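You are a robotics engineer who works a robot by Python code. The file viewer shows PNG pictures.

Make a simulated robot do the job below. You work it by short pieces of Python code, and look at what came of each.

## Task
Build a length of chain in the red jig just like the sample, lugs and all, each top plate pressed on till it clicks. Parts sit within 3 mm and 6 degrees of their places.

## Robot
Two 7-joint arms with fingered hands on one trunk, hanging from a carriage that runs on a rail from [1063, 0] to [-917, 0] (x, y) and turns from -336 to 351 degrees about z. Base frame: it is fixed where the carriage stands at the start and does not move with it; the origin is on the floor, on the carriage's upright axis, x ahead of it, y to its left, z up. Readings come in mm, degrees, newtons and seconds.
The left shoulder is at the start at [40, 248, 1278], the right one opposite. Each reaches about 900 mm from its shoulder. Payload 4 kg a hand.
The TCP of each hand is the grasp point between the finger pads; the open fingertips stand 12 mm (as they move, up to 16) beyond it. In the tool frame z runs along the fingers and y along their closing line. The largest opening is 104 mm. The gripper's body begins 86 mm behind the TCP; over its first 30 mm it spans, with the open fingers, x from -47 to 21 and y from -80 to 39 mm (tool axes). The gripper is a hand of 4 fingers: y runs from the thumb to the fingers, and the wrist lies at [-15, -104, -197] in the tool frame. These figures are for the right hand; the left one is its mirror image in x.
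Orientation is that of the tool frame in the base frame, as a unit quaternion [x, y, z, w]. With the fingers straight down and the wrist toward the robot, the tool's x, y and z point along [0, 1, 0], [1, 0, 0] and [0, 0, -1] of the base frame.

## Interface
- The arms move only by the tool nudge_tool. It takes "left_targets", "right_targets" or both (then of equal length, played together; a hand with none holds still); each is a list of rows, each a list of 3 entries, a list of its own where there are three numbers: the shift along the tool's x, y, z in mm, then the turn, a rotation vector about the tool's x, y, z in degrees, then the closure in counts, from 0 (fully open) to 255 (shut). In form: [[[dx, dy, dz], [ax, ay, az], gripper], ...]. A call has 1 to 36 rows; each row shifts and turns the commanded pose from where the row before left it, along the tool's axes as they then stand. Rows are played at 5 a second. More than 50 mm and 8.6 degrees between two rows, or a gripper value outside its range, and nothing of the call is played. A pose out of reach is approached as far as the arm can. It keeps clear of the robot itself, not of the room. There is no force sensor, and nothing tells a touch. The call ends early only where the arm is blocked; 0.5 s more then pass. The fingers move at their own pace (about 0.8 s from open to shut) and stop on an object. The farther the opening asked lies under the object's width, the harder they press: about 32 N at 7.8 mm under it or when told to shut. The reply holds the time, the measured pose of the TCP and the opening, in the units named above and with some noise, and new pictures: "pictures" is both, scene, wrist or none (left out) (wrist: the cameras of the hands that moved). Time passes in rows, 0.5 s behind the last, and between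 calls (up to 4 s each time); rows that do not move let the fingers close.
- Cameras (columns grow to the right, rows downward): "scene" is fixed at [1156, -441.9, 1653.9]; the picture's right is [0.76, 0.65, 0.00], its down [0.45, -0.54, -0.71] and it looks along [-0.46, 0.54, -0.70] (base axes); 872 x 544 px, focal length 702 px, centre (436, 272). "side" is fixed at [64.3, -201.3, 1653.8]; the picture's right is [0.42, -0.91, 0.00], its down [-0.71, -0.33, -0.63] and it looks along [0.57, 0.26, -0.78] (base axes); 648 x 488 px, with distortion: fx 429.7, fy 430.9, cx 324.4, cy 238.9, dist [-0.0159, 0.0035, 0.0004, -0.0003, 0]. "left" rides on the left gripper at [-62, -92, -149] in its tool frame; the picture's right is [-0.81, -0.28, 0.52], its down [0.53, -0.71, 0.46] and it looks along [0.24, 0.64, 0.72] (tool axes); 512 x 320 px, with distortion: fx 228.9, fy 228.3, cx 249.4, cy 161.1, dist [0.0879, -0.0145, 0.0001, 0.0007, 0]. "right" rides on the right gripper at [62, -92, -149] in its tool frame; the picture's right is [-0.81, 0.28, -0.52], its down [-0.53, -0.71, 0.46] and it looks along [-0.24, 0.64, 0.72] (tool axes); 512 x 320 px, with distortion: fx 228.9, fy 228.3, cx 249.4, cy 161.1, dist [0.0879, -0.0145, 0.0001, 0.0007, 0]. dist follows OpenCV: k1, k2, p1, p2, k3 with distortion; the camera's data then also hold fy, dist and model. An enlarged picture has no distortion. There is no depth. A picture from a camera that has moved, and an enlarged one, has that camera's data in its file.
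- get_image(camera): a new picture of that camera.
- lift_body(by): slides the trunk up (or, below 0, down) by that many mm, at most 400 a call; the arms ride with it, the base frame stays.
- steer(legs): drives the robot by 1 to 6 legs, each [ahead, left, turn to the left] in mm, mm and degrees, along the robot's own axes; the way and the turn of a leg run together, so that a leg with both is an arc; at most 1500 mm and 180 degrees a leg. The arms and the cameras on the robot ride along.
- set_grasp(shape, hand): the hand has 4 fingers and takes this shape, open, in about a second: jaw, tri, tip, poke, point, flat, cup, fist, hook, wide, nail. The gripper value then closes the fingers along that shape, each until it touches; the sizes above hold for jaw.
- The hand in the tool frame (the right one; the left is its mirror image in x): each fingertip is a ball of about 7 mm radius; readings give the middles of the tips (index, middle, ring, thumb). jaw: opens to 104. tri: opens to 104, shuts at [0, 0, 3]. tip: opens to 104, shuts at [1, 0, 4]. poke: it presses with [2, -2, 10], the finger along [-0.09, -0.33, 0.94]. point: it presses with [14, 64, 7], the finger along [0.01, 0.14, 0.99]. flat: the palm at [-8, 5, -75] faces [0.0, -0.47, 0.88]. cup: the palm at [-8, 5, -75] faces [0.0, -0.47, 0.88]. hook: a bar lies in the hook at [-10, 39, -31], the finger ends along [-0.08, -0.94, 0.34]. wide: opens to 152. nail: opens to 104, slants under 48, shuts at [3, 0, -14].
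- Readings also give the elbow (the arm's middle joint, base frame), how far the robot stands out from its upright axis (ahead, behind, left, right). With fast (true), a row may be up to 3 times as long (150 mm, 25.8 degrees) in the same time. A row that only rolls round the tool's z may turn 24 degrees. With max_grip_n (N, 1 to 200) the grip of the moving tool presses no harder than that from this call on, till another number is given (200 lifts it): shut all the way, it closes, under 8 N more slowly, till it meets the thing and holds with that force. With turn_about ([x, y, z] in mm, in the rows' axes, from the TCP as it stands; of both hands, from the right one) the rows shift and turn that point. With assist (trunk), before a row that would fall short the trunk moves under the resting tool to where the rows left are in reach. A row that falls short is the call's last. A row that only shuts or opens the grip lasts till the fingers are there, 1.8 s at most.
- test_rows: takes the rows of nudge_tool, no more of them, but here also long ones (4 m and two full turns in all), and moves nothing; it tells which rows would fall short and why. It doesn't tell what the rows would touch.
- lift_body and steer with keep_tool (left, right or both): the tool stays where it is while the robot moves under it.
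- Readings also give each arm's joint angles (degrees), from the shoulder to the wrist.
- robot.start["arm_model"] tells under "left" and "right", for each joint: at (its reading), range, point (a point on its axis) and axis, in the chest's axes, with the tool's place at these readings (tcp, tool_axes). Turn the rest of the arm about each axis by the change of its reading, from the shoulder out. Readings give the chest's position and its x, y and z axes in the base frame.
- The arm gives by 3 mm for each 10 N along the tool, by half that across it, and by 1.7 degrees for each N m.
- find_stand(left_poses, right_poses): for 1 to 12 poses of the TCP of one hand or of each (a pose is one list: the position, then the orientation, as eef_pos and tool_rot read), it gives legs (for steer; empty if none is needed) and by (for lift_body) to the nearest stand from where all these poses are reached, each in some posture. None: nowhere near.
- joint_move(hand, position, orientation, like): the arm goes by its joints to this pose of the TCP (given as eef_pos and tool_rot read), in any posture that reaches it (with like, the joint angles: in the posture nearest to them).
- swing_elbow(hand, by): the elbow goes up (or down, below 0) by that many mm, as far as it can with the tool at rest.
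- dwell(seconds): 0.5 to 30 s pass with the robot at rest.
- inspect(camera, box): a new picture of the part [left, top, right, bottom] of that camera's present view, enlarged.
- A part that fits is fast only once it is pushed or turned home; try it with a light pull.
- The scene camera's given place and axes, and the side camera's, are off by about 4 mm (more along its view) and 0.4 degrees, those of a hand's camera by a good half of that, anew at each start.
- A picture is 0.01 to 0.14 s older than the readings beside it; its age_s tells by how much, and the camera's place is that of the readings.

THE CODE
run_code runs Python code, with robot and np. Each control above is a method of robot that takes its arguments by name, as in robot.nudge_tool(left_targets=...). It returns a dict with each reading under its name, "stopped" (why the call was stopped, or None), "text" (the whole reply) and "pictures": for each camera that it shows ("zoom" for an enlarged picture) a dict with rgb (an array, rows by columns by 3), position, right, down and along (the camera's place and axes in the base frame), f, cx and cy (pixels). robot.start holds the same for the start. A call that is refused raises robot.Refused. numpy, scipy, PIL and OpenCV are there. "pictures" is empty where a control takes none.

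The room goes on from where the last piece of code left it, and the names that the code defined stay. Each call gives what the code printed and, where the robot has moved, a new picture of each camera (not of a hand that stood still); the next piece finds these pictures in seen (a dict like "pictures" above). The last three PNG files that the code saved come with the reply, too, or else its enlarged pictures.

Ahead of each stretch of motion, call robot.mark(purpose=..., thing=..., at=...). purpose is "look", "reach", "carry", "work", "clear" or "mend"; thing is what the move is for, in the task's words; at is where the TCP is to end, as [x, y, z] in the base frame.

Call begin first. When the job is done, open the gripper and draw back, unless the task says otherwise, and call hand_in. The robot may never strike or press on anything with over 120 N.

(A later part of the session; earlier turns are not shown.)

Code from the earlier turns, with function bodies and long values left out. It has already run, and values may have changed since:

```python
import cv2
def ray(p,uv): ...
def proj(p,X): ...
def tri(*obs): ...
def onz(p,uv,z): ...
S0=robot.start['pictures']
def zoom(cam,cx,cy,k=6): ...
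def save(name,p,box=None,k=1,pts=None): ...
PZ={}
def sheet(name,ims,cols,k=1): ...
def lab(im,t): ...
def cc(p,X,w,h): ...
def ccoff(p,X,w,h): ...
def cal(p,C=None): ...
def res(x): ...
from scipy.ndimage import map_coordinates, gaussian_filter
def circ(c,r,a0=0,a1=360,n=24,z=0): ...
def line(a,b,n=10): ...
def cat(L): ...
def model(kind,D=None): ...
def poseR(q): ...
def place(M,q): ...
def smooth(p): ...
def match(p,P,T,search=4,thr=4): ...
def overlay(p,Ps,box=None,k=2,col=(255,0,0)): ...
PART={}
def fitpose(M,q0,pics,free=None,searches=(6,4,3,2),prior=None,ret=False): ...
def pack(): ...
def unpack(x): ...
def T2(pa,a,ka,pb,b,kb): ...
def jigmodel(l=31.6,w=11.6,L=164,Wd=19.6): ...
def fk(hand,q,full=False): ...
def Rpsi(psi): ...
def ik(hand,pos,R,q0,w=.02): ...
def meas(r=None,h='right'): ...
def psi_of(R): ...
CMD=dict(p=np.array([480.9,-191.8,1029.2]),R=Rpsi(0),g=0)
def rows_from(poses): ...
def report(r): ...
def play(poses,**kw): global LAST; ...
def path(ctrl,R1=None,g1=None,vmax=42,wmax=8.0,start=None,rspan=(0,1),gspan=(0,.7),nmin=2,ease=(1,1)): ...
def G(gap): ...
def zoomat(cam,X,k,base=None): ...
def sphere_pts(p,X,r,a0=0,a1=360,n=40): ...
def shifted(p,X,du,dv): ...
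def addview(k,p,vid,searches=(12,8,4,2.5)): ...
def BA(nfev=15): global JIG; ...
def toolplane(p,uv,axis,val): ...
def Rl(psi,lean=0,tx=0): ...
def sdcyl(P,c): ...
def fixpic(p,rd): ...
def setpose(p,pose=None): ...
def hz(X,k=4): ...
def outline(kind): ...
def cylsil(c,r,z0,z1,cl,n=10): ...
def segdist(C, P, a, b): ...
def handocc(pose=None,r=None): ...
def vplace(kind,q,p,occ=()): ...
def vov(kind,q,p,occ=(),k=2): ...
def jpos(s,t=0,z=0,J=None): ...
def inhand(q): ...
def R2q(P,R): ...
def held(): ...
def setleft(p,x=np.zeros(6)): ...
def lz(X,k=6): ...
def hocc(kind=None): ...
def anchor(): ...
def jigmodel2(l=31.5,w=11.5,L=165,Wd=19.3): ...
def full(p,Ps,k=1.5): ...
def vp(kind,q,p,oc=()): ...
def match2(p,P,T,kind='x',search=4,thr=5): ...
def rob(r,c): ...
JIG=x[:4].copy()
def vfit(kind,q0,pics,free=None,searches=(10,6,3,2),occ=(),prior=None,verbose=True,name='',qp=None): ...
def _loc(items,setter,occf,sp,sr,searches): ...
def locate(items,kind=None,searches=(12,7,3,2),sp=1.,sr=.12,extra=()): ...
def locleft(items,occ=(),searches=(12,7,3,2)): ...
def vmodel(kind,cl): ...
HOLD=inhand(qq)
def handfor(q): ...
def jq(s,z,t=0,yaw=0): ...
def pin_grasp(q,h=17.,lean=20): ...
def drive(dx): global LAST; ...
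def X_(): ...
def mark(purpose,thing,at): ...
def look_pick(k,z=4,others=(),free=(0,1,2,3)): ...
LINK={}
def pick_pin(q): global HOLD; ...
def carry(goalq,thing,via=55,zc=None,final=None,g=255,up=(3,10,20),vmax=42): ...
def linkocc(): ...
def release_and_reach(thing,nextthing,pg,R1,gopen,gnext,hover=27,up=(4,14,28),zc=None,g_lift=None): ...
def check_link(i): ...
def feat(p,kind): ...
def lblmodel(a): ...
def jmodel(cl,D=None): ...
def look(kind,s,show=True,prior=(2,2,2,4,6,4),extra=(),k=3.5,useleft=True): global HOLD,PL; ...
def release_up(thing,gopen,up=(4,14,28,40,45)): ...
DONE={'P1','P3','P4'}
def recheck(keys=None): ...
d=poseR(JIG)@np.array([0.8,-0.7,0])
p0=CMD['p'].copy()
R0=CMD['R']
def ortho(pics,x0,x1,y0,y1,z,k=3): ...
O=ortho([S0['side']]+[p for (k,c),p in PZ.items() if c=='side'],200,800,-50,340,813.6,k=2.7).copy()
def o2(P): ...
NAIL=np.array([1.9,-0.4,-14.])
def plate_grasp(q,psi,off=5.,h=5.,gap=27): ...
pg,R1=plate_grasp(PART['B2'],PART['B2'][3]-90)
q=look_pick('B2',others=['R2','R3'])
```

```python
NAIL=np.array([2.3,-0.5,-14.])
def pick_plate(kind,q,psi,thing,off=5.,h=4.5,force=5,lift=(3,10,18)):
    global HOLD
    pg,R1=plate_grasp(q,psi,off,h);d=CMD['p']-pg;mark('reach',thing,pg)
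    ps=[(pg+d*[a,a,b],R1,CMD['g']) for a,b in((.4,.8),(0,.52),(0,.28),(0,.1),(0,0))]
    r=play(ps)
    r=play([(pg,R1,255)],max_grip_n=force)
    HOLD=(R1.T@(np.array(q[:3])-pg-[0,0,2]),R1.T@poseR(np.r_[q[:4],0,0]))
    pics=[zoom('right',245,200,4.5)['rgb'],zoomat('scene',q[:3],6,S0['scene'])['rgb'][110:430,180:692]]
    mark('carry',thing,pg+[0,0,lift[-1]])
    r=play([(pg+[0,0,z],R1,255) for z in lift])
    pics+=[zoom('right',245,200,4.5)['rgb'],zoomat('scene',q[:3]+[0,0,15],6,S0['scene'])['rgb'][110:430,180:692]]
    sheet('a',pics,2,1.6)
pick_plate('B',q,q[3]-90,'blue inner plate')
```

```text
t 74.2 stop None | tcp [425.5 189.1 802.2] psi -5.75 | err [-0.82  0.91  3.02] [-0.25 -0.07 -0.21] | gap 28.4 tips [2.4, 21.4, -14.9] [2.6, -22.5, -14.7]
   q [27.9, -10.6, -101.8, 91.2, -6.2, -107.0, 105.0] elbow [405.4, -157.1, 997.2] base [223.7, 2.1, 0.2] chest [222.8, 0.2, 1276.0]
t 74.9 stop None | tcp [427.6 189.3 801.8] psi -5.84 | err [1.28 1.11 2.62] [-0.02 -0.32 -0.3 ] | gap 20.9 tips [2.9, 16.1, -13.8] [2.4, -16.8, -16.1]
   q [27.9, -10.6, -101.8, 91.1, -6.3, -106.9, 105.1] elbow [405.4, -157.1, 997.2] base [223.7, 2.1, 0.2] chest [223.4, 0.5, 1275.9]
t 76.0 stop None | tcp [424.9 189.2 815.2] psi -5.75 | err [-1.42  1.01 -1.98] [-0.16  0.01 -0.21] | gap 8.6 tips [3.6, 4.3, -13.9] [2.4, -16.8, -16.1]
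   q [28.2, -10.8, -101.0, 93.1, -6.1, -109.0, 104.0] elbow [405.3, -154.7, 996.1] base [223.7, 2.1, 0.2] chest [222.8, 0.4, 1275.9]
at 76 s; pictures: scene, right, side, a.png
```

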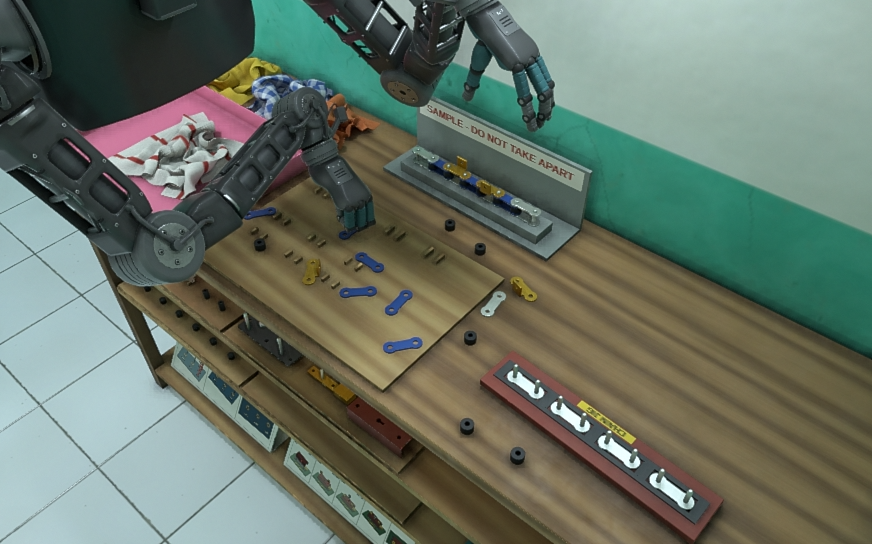

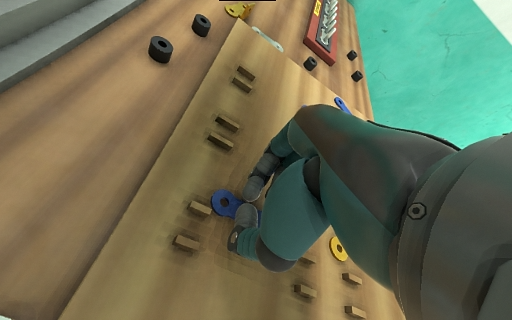

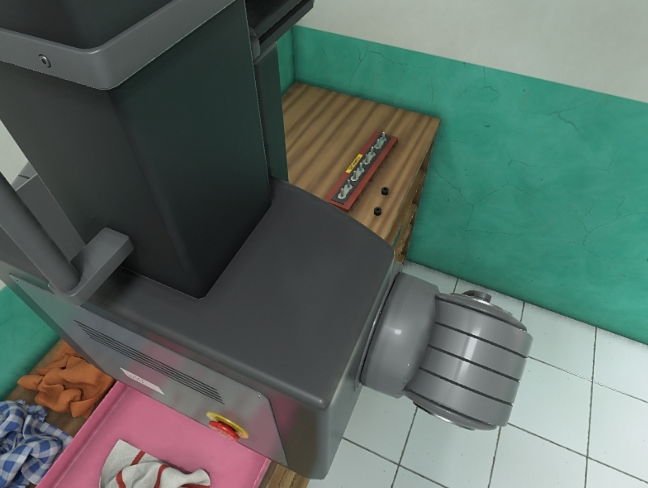

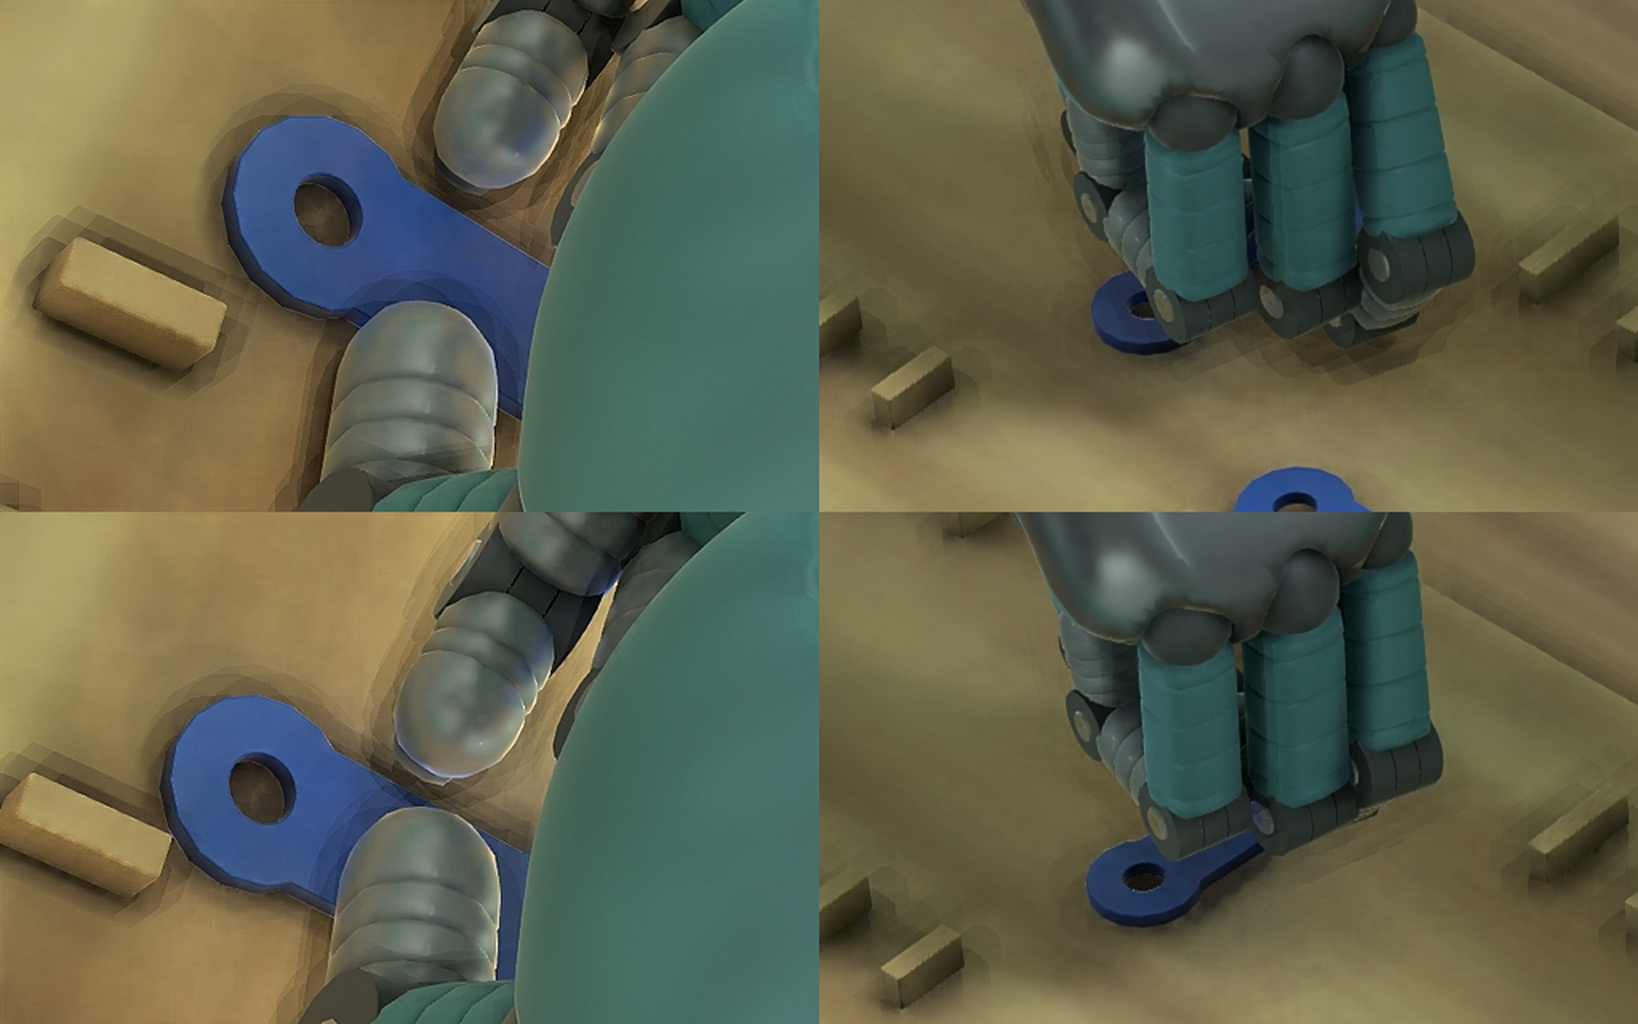

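```python
mark('mend','blue inner plate',CMD['p']-[0,0,13])
r=play([(CMD['p']-[0,0,z],CMD['R'],G(28)) for z in(1.5,4)])
CMD['p']=(CMD['p']+meas()[0])/2
it=[(o[0],PART[o],hz(PART[o][:3],5)) for o in['R2','R3','S2','Y2']]+[('J',JIG,hz(JIG[:3],4))]
locate(it)
p=hz(PART['B2'][:3],4);zs=zoomat('scene',PART['B2'][:3],6,S0['scene'])
q=vfit('B',PART['B2'],[p],free=[0,1,3],occ=handocc(),searches=(25,14,7,3,2))
q=vfit('B',q,[p,zs],occ=handocc(),searches=(4,2),prior=[3,3,1,5])
sheet('a',[vov('B',q,pp,handocc(),k=3) for pp in(p,zs)],2)
```

```text
t 76.9 stop None | tcp [425.  189.2 810.1] psi -5.75 | err [-1.32  1.01 -3.08] [-0.33 -0.15 -0.21] | gap 27.9 tips [1.9, 20.1, -13.0] [2.3, -22.9, -15.1]
   q [28.0, -10.8, -101.2, 92.3, -6.3, -108.3, 104.2] elbow [405.3, -156.0, 996.7] base [223.7, 2.1, 0.2] chest [222.8, 0.4, 1275.9]
true-cmd [-0.05  0.15 -0.79 -0.18 -0.04 -0.16] good 563/736 sd [0.1  0.04 0.1 ] | reading-true [-0.61  0.35 -0.75]
B [421.74 187.72 811.68  70.75] good ['8/13'] sd [0.15 0.13 0.53]
B [421.31 187.21 811.45  68.79] good ['5/12', '13/22'] sd [0.07 0.09 0.15 0.41]
at 77 s; pictures: scene, right, side, a.png
```

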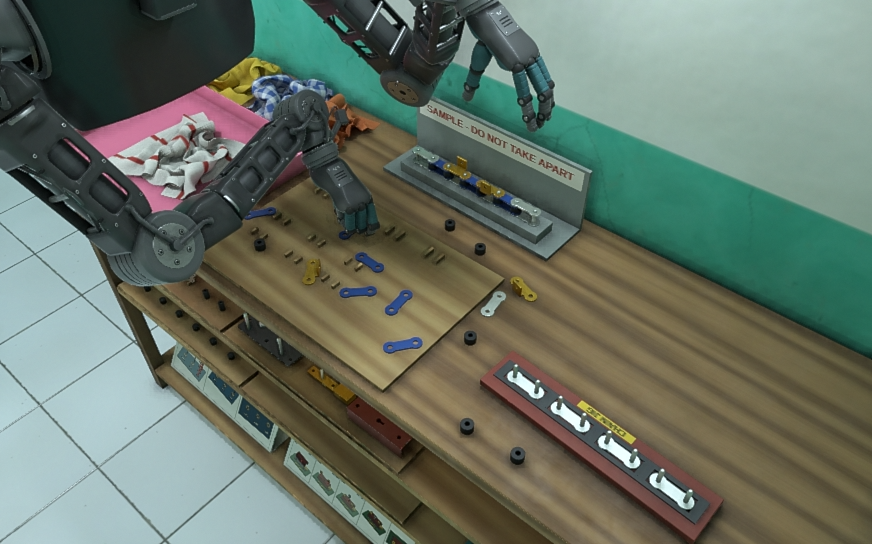

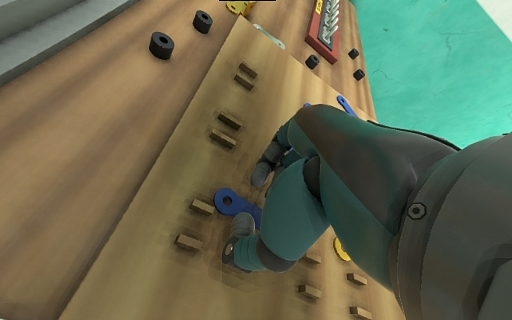

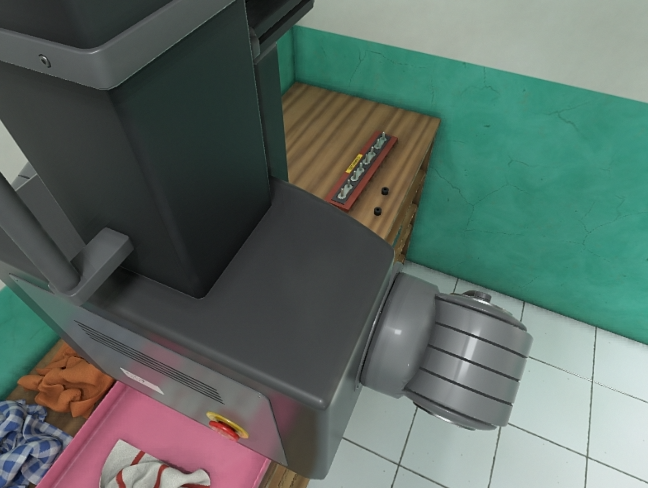

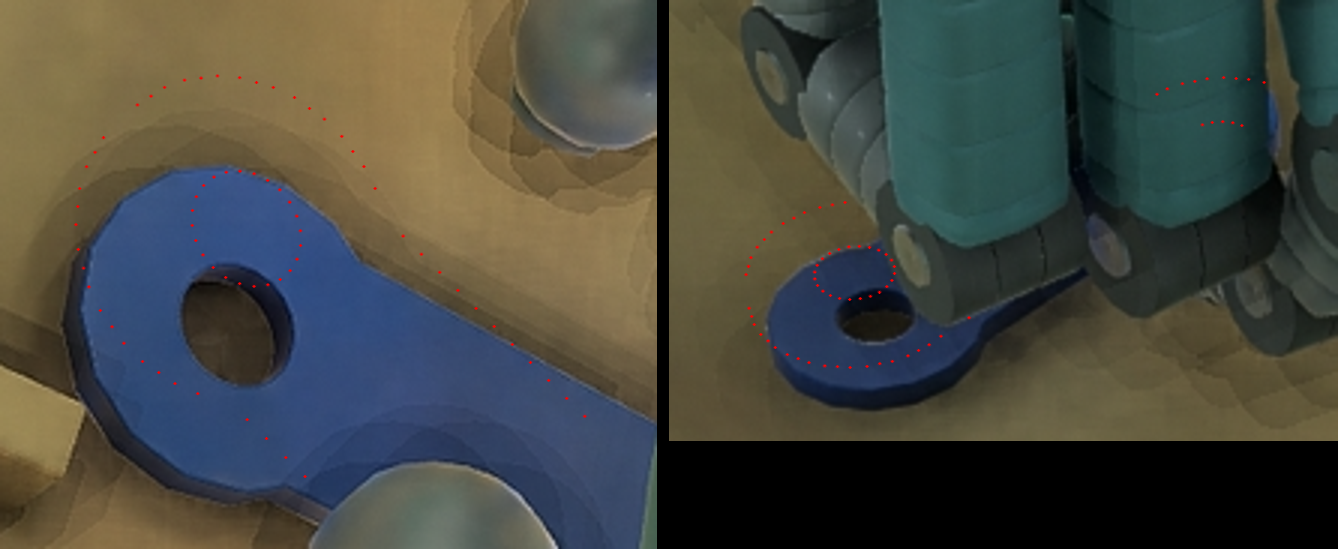

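```python
def gradim(p,kind,sg):
    key='_gr%s%s'%(kind,sg)
    if key not in p:
        f=feat(p,kind if kind in'JB' else 'x')
        p[key]=(np.stack([gaussian_filter(f[...,c],sg,order=(0,1)) for c in range(f.shape[2])],-1),np.stack([gaussian_filter(f[...,c],sg,order=(1,0)) for c in range(f.shape[2])],-1))
    return p[key]
def coarse(kind,q0,pics,ranges,occ=(),sg=2.0):
    """ranges: {index:(half,step)}"""
    import itertools
    q0=np.array(q0,float);Ms=[vplace(kind,q0,p,occ) for p in pics];cs=[cal(p) for p in pics];Gs=[gradim(p,kind,sg) for p in pics]
    idx=list(ranges);best=(-1,None)
    ridx=[i for i in idx if i>2];tidx=[i for i in idx if i<3]
    TT=np.zeros((1,3))
    if tidx:
        g=np.array(list(itertools.product(*[np.arange(-ranges[i][0],ranges[i][0]+1e-6,ranges[i][1]) for i in tidx])));TT=np.zeros((len(g),3));TT[:,tidx]=g
    for dr in itertools.product(*[np.arange(-ranges[i][0],ranges[i][0]+1e-6,ranges[i][1]) for i in ridx]):
        q=q0.copy();q[ridx]+=dr;sc_=np.zeros(len(TT))
        for M,c,(gx,gy) in zip(Ms,cs,Gs):
            if len(M[0])<3: continue
            P,T=place(M,q);t=proj(c,P+.2*T)-proj(c,P);t/=np.linalg.norm(t,axis=1)[:,None]+1e-9
            a=np.floor(proj(c,(P[None]+TT[:,None]).reshape(-1,3))).astype(int).reshape(len(TT),-1,2);H,W=gx.shape[:2]
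            ok=(a[...,0]>=0)&(a[...,0]<W)&(a[...,1]>=0)&(a[...,1]<H);u=np.clip(a[...,0],0,W-1);v=np.clip(a[...,1],0,H-1)
            gn=np.linalg.norm(-gx[v,u]*t[None,:,1,None]+gy[v,u]*t[None,:,0,None],axis=-1);gt=np.linalg.norm(gx[v,u]*t[None,:,0,None]+gy[v,u]*t[None,:,1,None],axis=-1)
            sc_+=(np.sqrt(np.maximum(gn-gt,0))*ok).sum(1)
        j=np.argmax(sc_)
        if sc_[j]>best[0]:
            qq=q.copy();qq[:3]+=TT[j];best=(sc_[j],qq)
    return best[1]
q=coarse('B',PART['B2'],[p,zs],{0:(8,.4),1:(8,.4),3:(12,1.5)},handocc());print(q)
q=vfit('B',q,[p],free=[0,1,3],occ=handocc(),searches=(5,3,2))
q=vfit('B',q,[p,zs],occ=handocc(),searches=(4,2),prior=[3,3,1,5])
sheet('a',[vov('B',q,pp,handocc(),k=3) for pp in(p,zs)],2)
```

```text
[420.91 184.68 811.68  87.75]
B [420.87 184.65 811.68  87.56] good ['68/70'] sd [0.04 0.03 0.14]
B [421.25 184.86 812.3   89.68] good ['51/61', '55/58'] sd [0.03 0.03 0.06 0.13]
at 77 s; pictures: a.png
```

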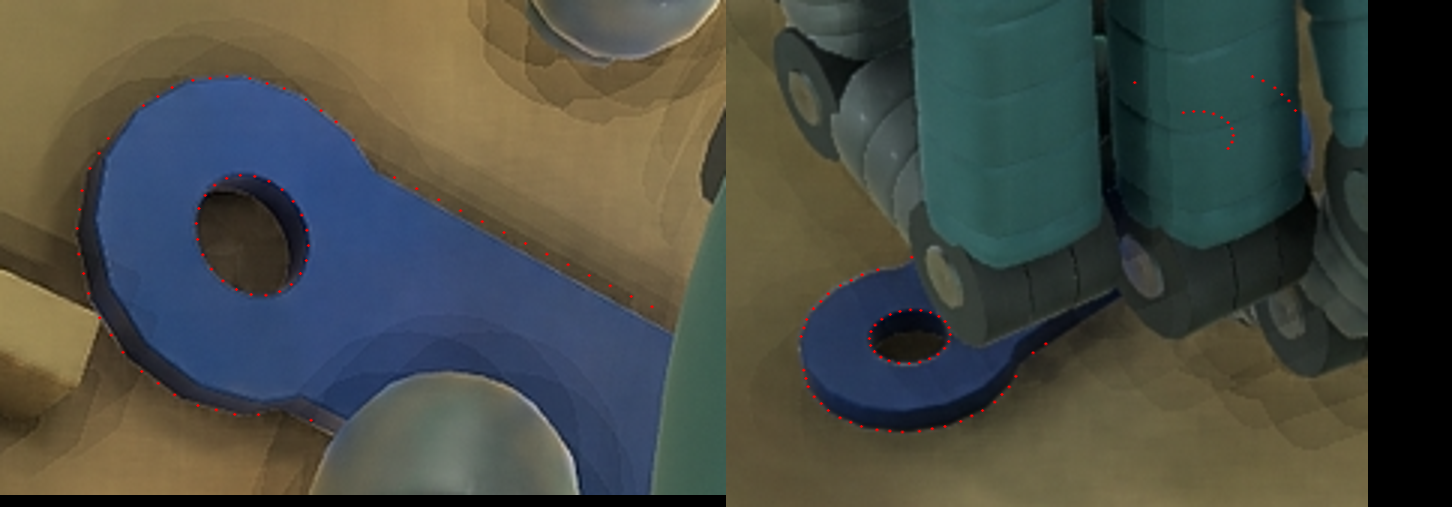

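```python
q=vfit('B',[420.87,184.65,811.68,87.56],[p],occ=handocc(),searches=(3,2),prior=[3,3,1,5]);PART['B2']=q
NAIL=np.array([2.2,-0.7,-14.])
pg,R1=plate_grasp(q,q[3]-90,5,7.4);d=CMD['p']-pg;print(pg,d);mark('mend','blue inner plate',pg)
r=play([(pg+d*[a,a,b],R1,G(28)) for a,b in((.3,.9),(0,.55),(0,.2),(0,0))])
pics=[zoom('right',245,200,4.5)['rgb']]
r=play([(pg,R1,255)]*2,max_grip_n=7)
pics+=[zoom('right',245,200,4.5)['rgb']]
sheet('a',pics,2,1.6)
```

```text
B [421.03 184.56 811.41  87.58] good ['68/70'] sd [0.18 0.1  0.3  0.14]
[421.84 187.32 801.81] [3.76 1.53 9.04]
t 78.2 stop None | tcp [422.9 187.8 802.3] psi -2.11 | err [1.06 0.48 0.49] [0.09 0.24 0.31] | gap 28.0 tips [2.2, 21.1, -13.8] [2.3, -22.9, -15.1]
   q [23.2, -8.4, -98.6, 93.3, -12.3, -104.8, 97.9] elbow [382.4, -169.5, 983.0] base [223.7, 2.1, 0.2] chest [222.9, 0.4, 1276.2]
t 79.9 stop None | tcp [422.6 187.8 802.2] psi -2.11 | err [0.76 0.48 0.39] [0.09 0.4  0.31] | gap 12.4 tips [3.1, 11.7, -13.4] [3.4, -15.4, -14.5]
   q [23.2, -8.4, -98.6, 93.3, -12.3, -104.8, 97.9] elbow [382.4, -169.5, 983.0] base [223.7, 2.1, 0.2] chest [222.8, 0.4, 1276.1]
at 80 s; pictures: scene, right, side, a.png
```

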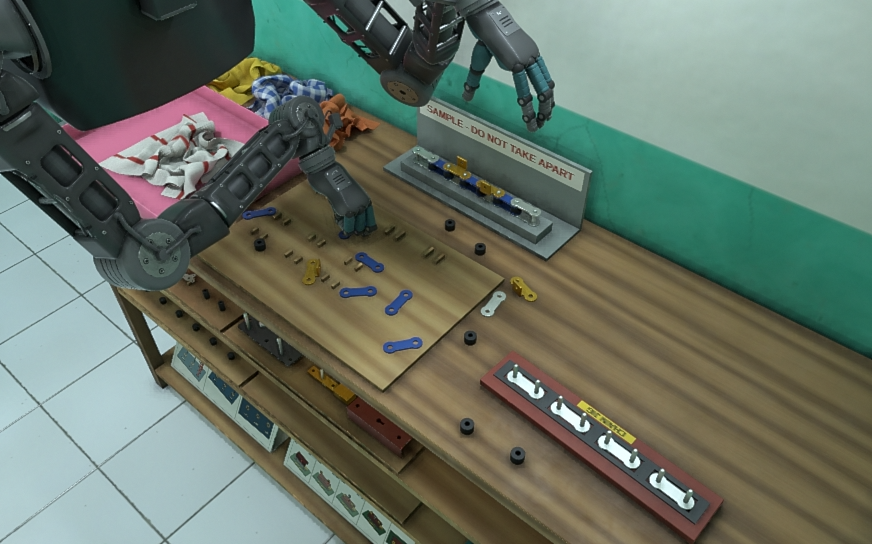

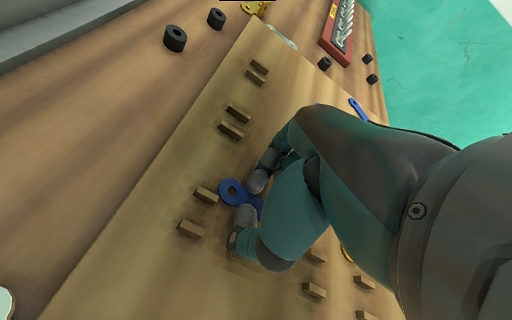

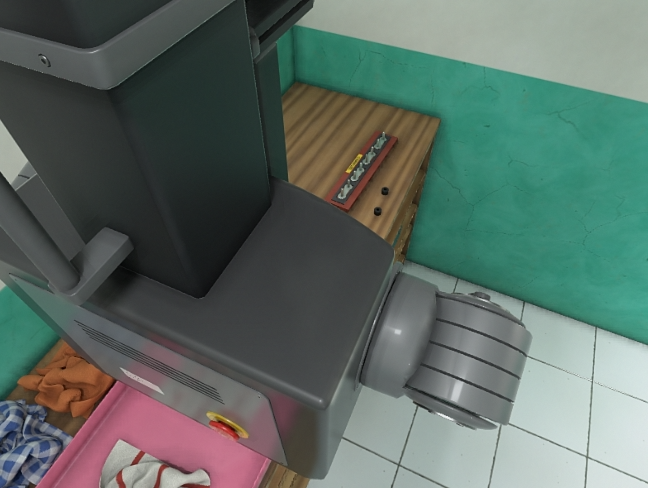

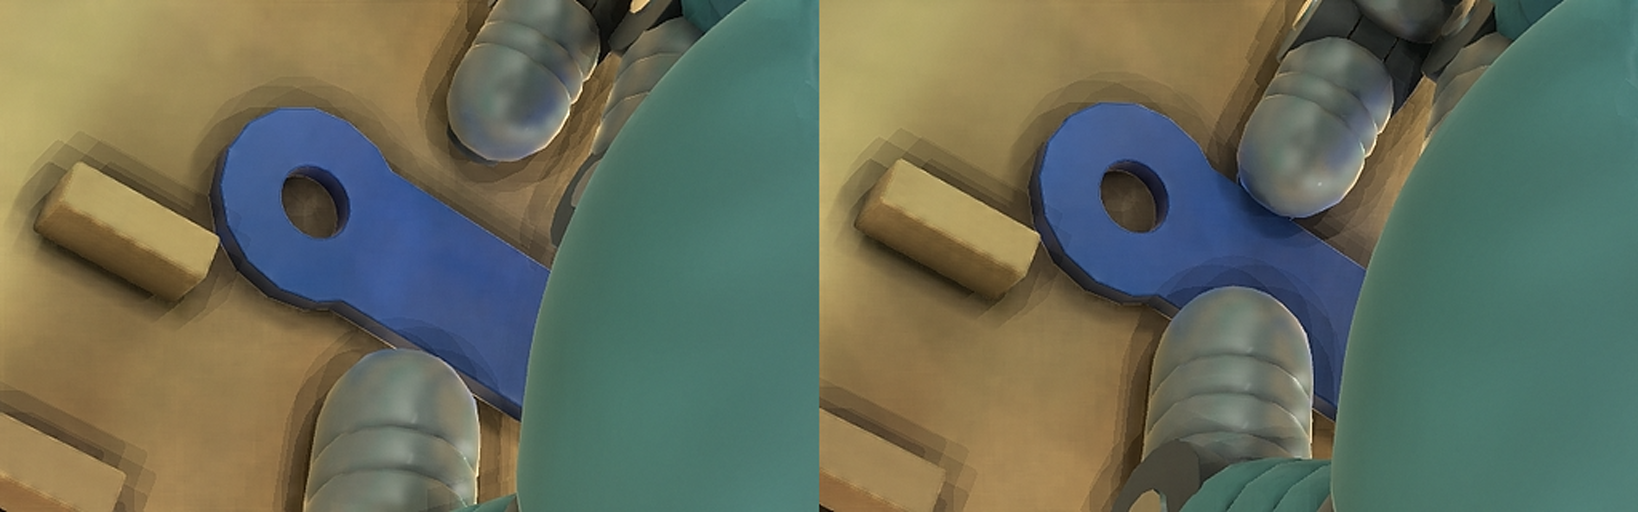

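```python
p=hz(q[:3],4.5);qq=vfit('B',np.r_[q,0,0],[p],occ=handocc(),searches=(8,4,2),prior=[3,3,1,3,2,2]);HOLD=inhand(qq);print(HOLD[0])
mark('carry','blue inner plate',jpos(-80,0,0))
r=play([(pg+[0,0,z],R1,255) for z in (3,10,18)])
p=hz(held()[:3],4.5);zs=zoomat('scene',held()[:3],6,S0['scene'])
qq=vfit('B',held(),[p],occ=handocc(),searches=(8,4,2),prior=[3,3,2,5,8,8]);print(inhand(qq)[0])
sheet('a',[full(p,[vp('B',qq,p,handocc())],1.7),vov('B',qq,zs,handocc(),k=3)],2)
```

```text
B [420.51 184.64 810.52  85.97   0.06   0.05] good ['58/60'] sd [0.27 0.12 0.42 0.44 0.47 0.58]
[-2.74 -1.22 -8.7 ]
t 80.9 stop None | tcp [422.3 188.7 820.1] psi -2.11 | err [0.46 1.38 0.29] [0.09 0.4  0.31] | gap 12.3 tips [3.1, 11.7, -13.4] [3.4, -15.4, -14.5]
   q [25.1, -8.8, -98.9, 95.7, -10.4, -107.3, 98.1] elbow [391.6, -167.3, 987.7] base [223.7, 2.1, 0.2] chest [222.9, 0.4, 1276.5]
B [421.23 184.38 827.3   85.97  -1.32   1.9 ] good ['60/62'] sd [0.35 0.16 0.56 0.5  0.59 0.69]
[-2.97 -0.49 -7.49]
at 81 s; pictures: scene, right, side, a.png
```

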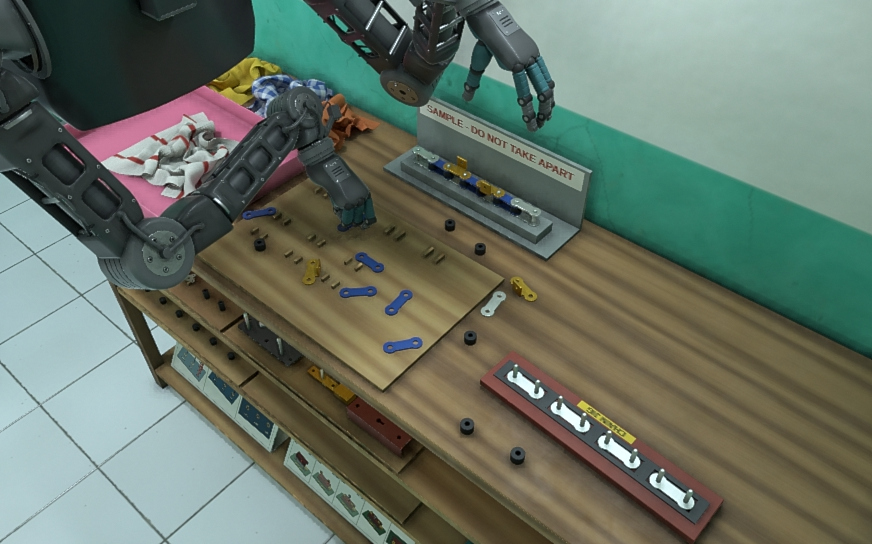

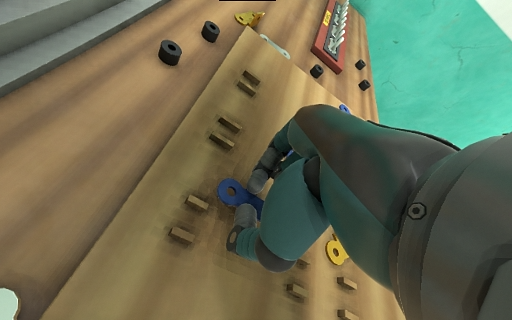

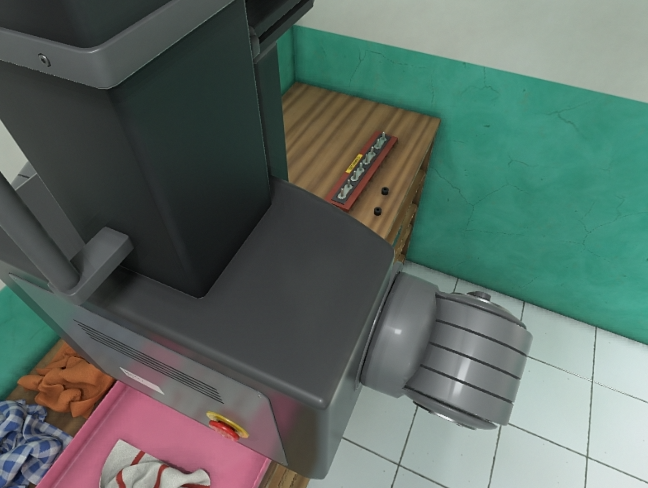

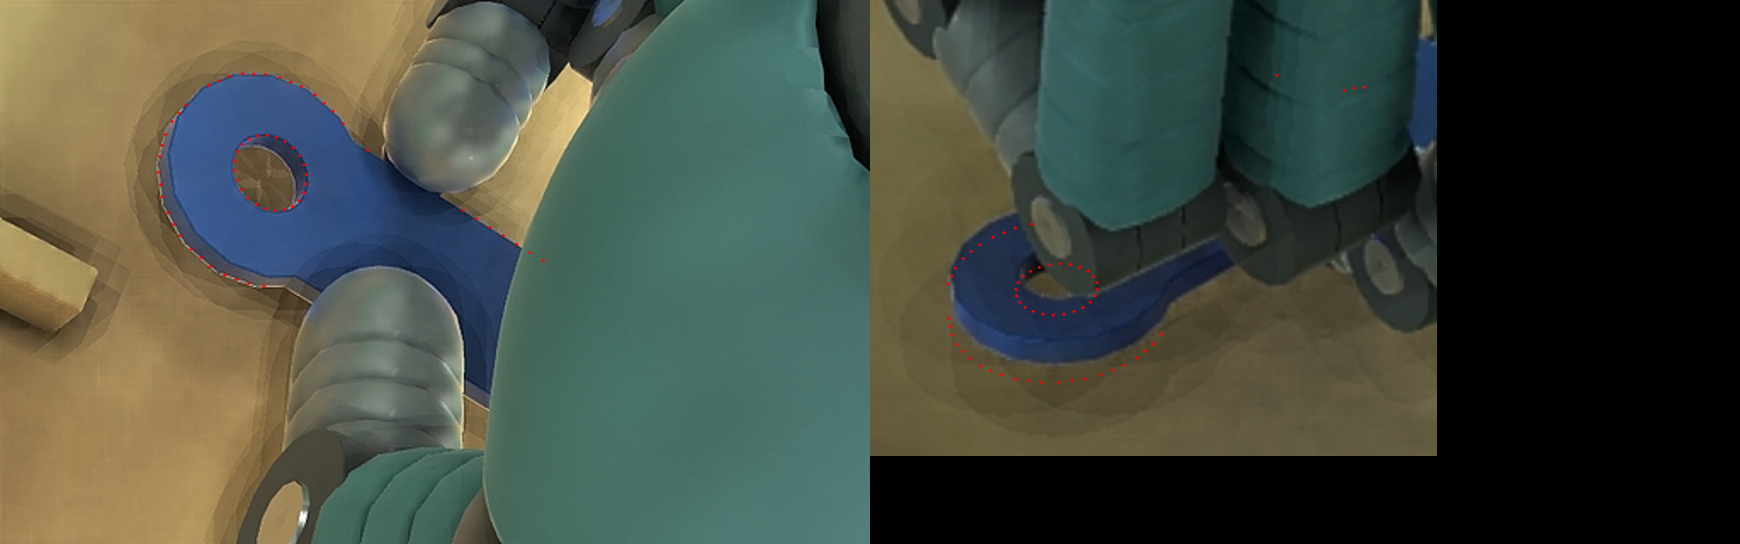

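```python
qq=vfit('B',held(),[p],occ=handocc(),searches=(4,2),prior=[1,1,.4,2,1,1]);HOLD=inhand(qq);DONE.add('B2')
def pinxy(j):
    q=LINK[j//2];return (q[:3]+poseR(q)@[(-20,20)[j%2],0,0])
ZL=JIG[2]+.3   # top of the links' plates
def span(j,z,flip=True):
    a,b=pinxy(j),pinxy(j+1);c=(a+b)/2;d=b-a
    return np.r_[c[:2],ZL+z,np.degrees(np.arctan2(d[1],d[0]))+(180 if flip else 0),0,0]
for j in range(7): print(j,round(np.linalg.norm(pinxy(j+1)-pinxy(j)),2),end=' | ')
def level_hand(goal,maxtilt=3):
    """hand pose that takes the held part to goal"""
    return handfor(goal)
def carry2(goalq,thing,zc,final=None,g=255,vmax=42,rspan=(0,.8)):
    P_,R_=handfor(goalq);p0=CMD['p'].copy()
    mark('carry',thing,P_ if final is None else final)
    ps=path([np.r_[p0[:2]*.9+P_[:2]*.1,zc],np.r_[p0[:2]*.5+P_[:2]*.5,zc],np.r_[P_[:2],zc],P_+[0,0,8]],R_,g,rspan=rspan,vmax=vmax)
    return ps+[(P_+[0,0,z],R_,g) for z in(2.5,0)]
def run(ps,**kw):
    t=robot.test_rows(right_targets=rows_from(ps))['text']
    if 'every row' not in t: raise RuntimeError(t)
    return play(ps,**kw)
goal=span(1,26.3+3+6);mark('carry','blue inner plate',handfor(span(1,5))[0])
r=drive(480-X_())
ps=carry2(goal,'blue inner plate',885,final=handfor(span(1,5))[0]);print(np.array([p_[0] for p_ in ps]).round(0).tolist())
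r=run(ps)
CMD['p']=(CMD['p']+meas()[0])/2
qq=look('B',-80,extra=linkocc(),k=4.5,prior=(1.5,1.5,1,3,3,3))
```

```text
B [420.62 184.74 828.34  86.65  -0.12   0.94] good ['56/62'] sd [0.14 0.07 0.21 0.34 0.34 0.44]
0 40.0 | 1 39.55 | 2 40.0 | 3 40.06 | 4 40.0 | 5 40.64 | 6 40.0 | t 84.2 stop None | tcp [680.7 187.  819.5] psi -2.43 | err [-0.07 -0.16 -0.16] [ 0.01  0.32 -0.02] | gap 11.6 tips [3.1, 11.7, -13.4] [3.4, -15.4, -14.5]
   q [37.9, -11.9, -107.4, 95.6, 5.4, -107.9, 110.8] elbow [708.4, -153.6, 1025.6] base [483.4, -1.0, -0.1] chest [481.8, -0.1, 1275.7]
[[683.0, 186.0, 826.0], [689.0, 184.0, 837.0], [701.0, 179.0, 850.0], [715.0, 173.0, 860.0], [733.0, 166.0, 868.0], [752.0, 159.0, 873.0], [772.0, 151.0, 877.0], [793.0, 142.0, 879.0], [814.0, 134.0, 879.0], [835.0, 126.0, 878.0], [854.0, 118.0, 876.0], [870.0, 111.0, 872.0], [889.0, 104.0, 864.0], [896.0, 101.0, 852.0], [896.0, 101.0, 846.0], [896.0, 101.0, 844.0]]
t 88.4 stop None | tcp [896.3 100.2 843.3] psi 87.71 | err [ 0.22 -0.9  -0.31] [ 0.2   0.08 -0.12] | gap 11.7 tips [3.1, 11.7, -13.4] [2.7, -14.5, -14.5]
   q [68.1, 19.0, -101.3, 91.6, 78.4, -37.0, -15.6] elbow [811.8, -324.0, 1151.8] base [483.7, -1.0, -0.1] chest [482.3, -0.1, 1275.8]
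true-cmd [ 0.68 -0.12 -0.37  0.    0.02 -0.06] good 91/97 sd [0.04 0.09 0.19] | reading-true [-0.57 -0.33  0.22]
left off [-0.02 -0.88  0.67 -0.06 -0.03 -0.04] good 142/142 sd [0.24 0.21 0.28]
B [899.92  99.54 850.91 179.42  -0.74   4.34] good ['58/60'] sd [0.11 0.25 0.42 0.43 0.51 0.6 ]
B [899.74  99.12 851.6  179.46  -0.26   4.26] good ['56/61', '40/53'] sd [0.03 0.14 0.21 0.4  0.35 0.56]
in jig frame [ 1.16 -0.97 35.11] yaw 3.22 tilt [-0.26  4.26] slip [-0.15 -0.21 -0.04]
at 88 s; pictures: scene, right, left, side, a.png
```

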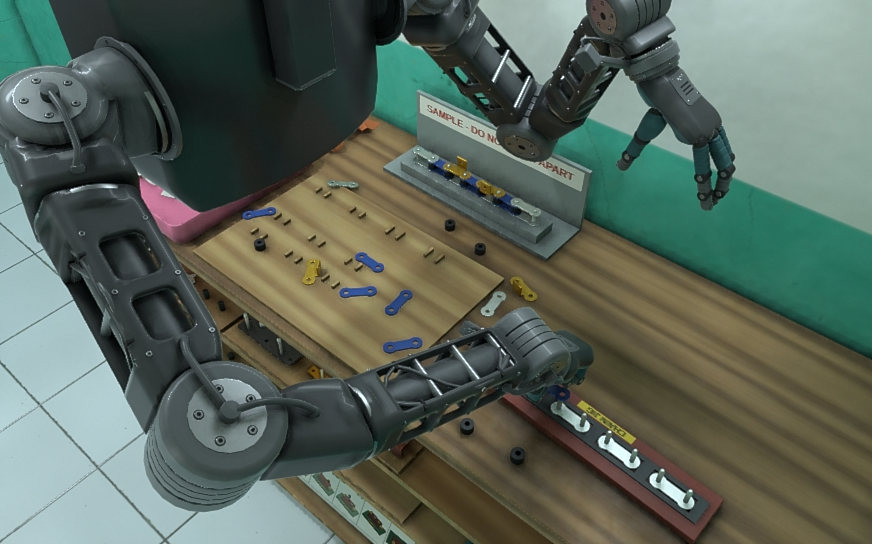

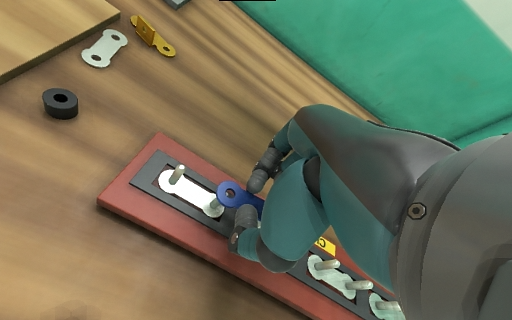

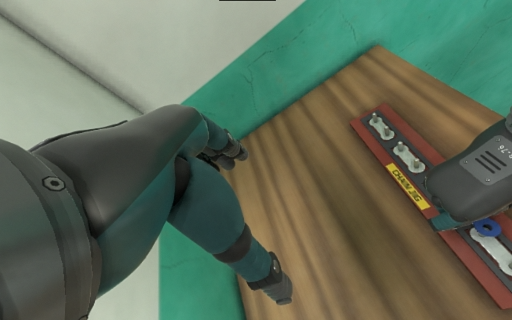

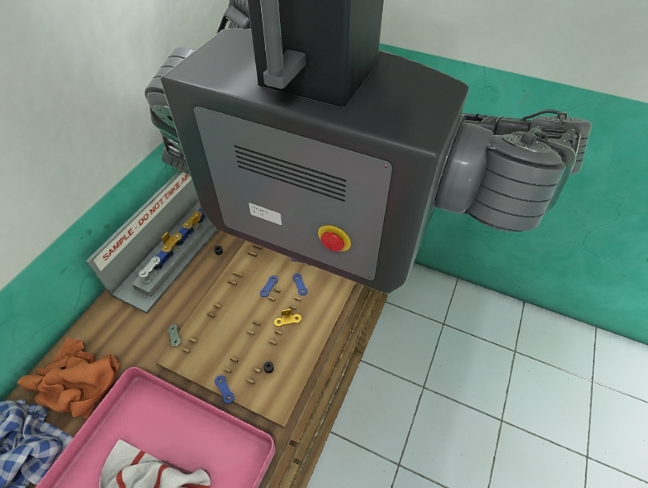

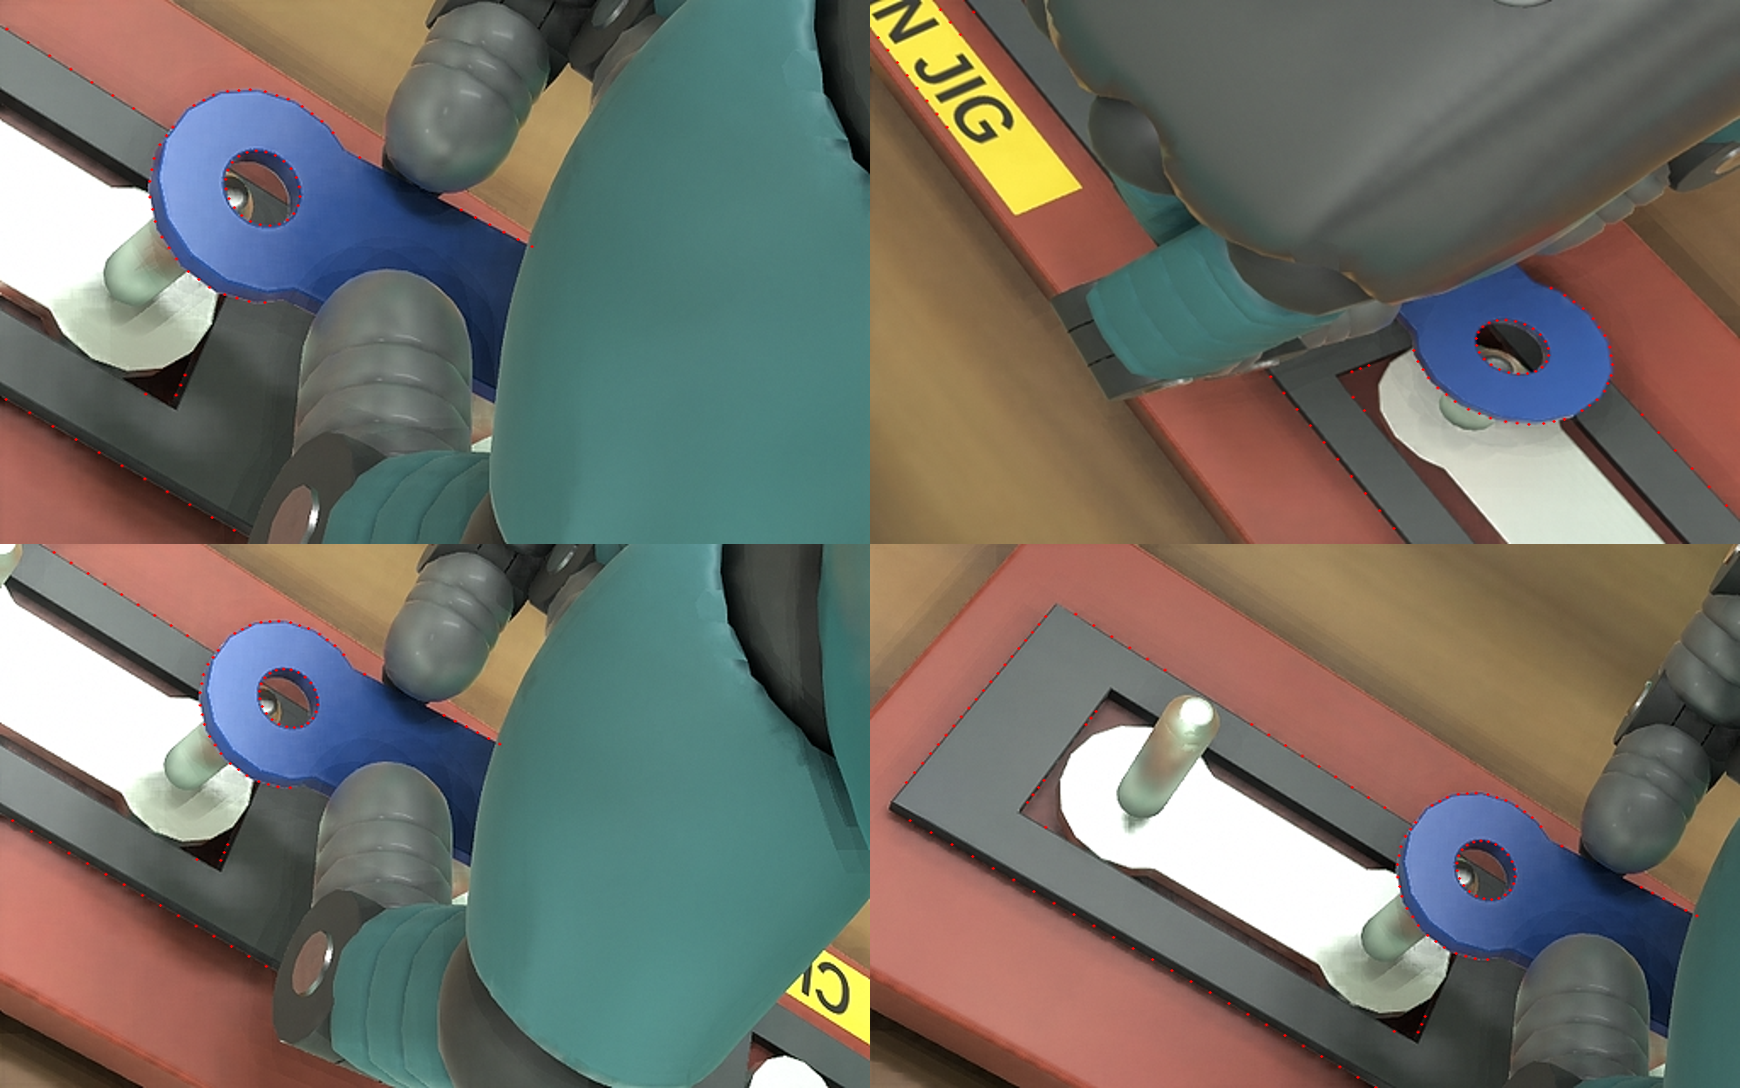

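```python
def holes(qq,j):
    R=poseR(qq);hs=sorted([qq[:3]+R@[x,0,-3] for x in(-20,20)],key=lambda v:v[0]);out=[]
    for h,jj in zip(hs,(j,j+1)):
        e=(h-np.r_[pinxy(jj)[:2],ZL])@poseR(JIG);out.append(e)
    print('hole underside - pin base (s,t,z):',out[0],out[1]);return np.array(out)
def look3(kind,j,prior=(1.5,1.5,1,3,3,3),k=4.5,extra=(),relocate=True,cs=False):
    global HOLD,PL
    s=-140+40*j+(20 if kind!='R' else 0);ex=linkocc()+list(extra)
    if relocate:
        J1=[hz(jpos(s-15,0),3.5),hz(jpos(s-70,5),3.5),hz(jpos(s+110,5),3.5)]
        locate([('J',JIG,p) for p in J1],kind,extra=ex,sp=1.5)
    L1=[lz(held()[:3]+[-12,0,0],5),lz(jpos(s+(-80 if s>0 else 90)),5)]
    locleft([('J',JIG,p) for p in L1],hocc(kind)+ex)
    p=hz(held()[:3],k);zs=zoomat('scene',held()[:3],6,S0['scene']);q0=held();oc=handocc()
    q1=q0
    if cs: q1=coarse(kind,q0,[p],{0:(3,.4),1:(3,.4),3:(6,2)} if kind!='R' else {0:(3,.3),1:(3,.3)},oc)
    q1=vfit(kind,q1,[p],occ=oc,prior=prior,qp=q0,verbose=False)
    qq=vfit(kind,q1,[p,L1[0],zs],occ=oc,prior=prior,searches=(8,5,3,2),qp=q0)
    old=HOLD[0];HOLD=inhand(qq);PL=[p,L1[0],zs];print('slip',HOLD[0]-old,'hold',HOLD[0])
    def crop(pp):
        uv=proj(cal(pp),qq[:3])[0];H,W=pp['rgb'].shape[:2];l=int(np.clip(uv[0]-256,0,W-512));t=int(np.clip(uv[1]-160,0,H-320))
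        return overlay(pp,[vp(kind,qq,pp,oc)],box=[l,t,l+512,t+320],k=1.7)
    sheet('a',[crop(pp) for pp in PL],2)
    if kind!='R': e=holes(qq,j)
    else:
        e=(qq[:3]+poseR(qq)@[0,0,-14]-np.r_[pinxy(j)[:2],ZL])@poseR(JIG);print('roller underside - pin base',e,'tilt',qq[4:])
    return qq,e
qq,e=look3('B',1)
```

```text
true-cmd [ 0.02 -0.08 -0.08  0.    0.05 -0.12] good 124/125 sd [0.03 0.08 0.18] | reading-true [-0.59 -0.25  0.3 ]
left off [-0.04 -0.85  0.72 -0.06 -0.03 -0.05] good 167/168 sd [0.23 0.2  0.27]
B [899.71  98.83 851.81 178.7    0.01   5.01] good ['59/60', '41/53', '54/56'] sd [0.02 0.04 0.05 0.11 0.27 0.15]
slip [ 0.05 -0.2  -0.29] hold [-2.73 -1.51 -8.86]
hole underside - pin base (s,t,z): [ 1.11 -1.63 30.28] [ 1.37 -0.36 33.78]
at 88 s; pictures: a.png
```

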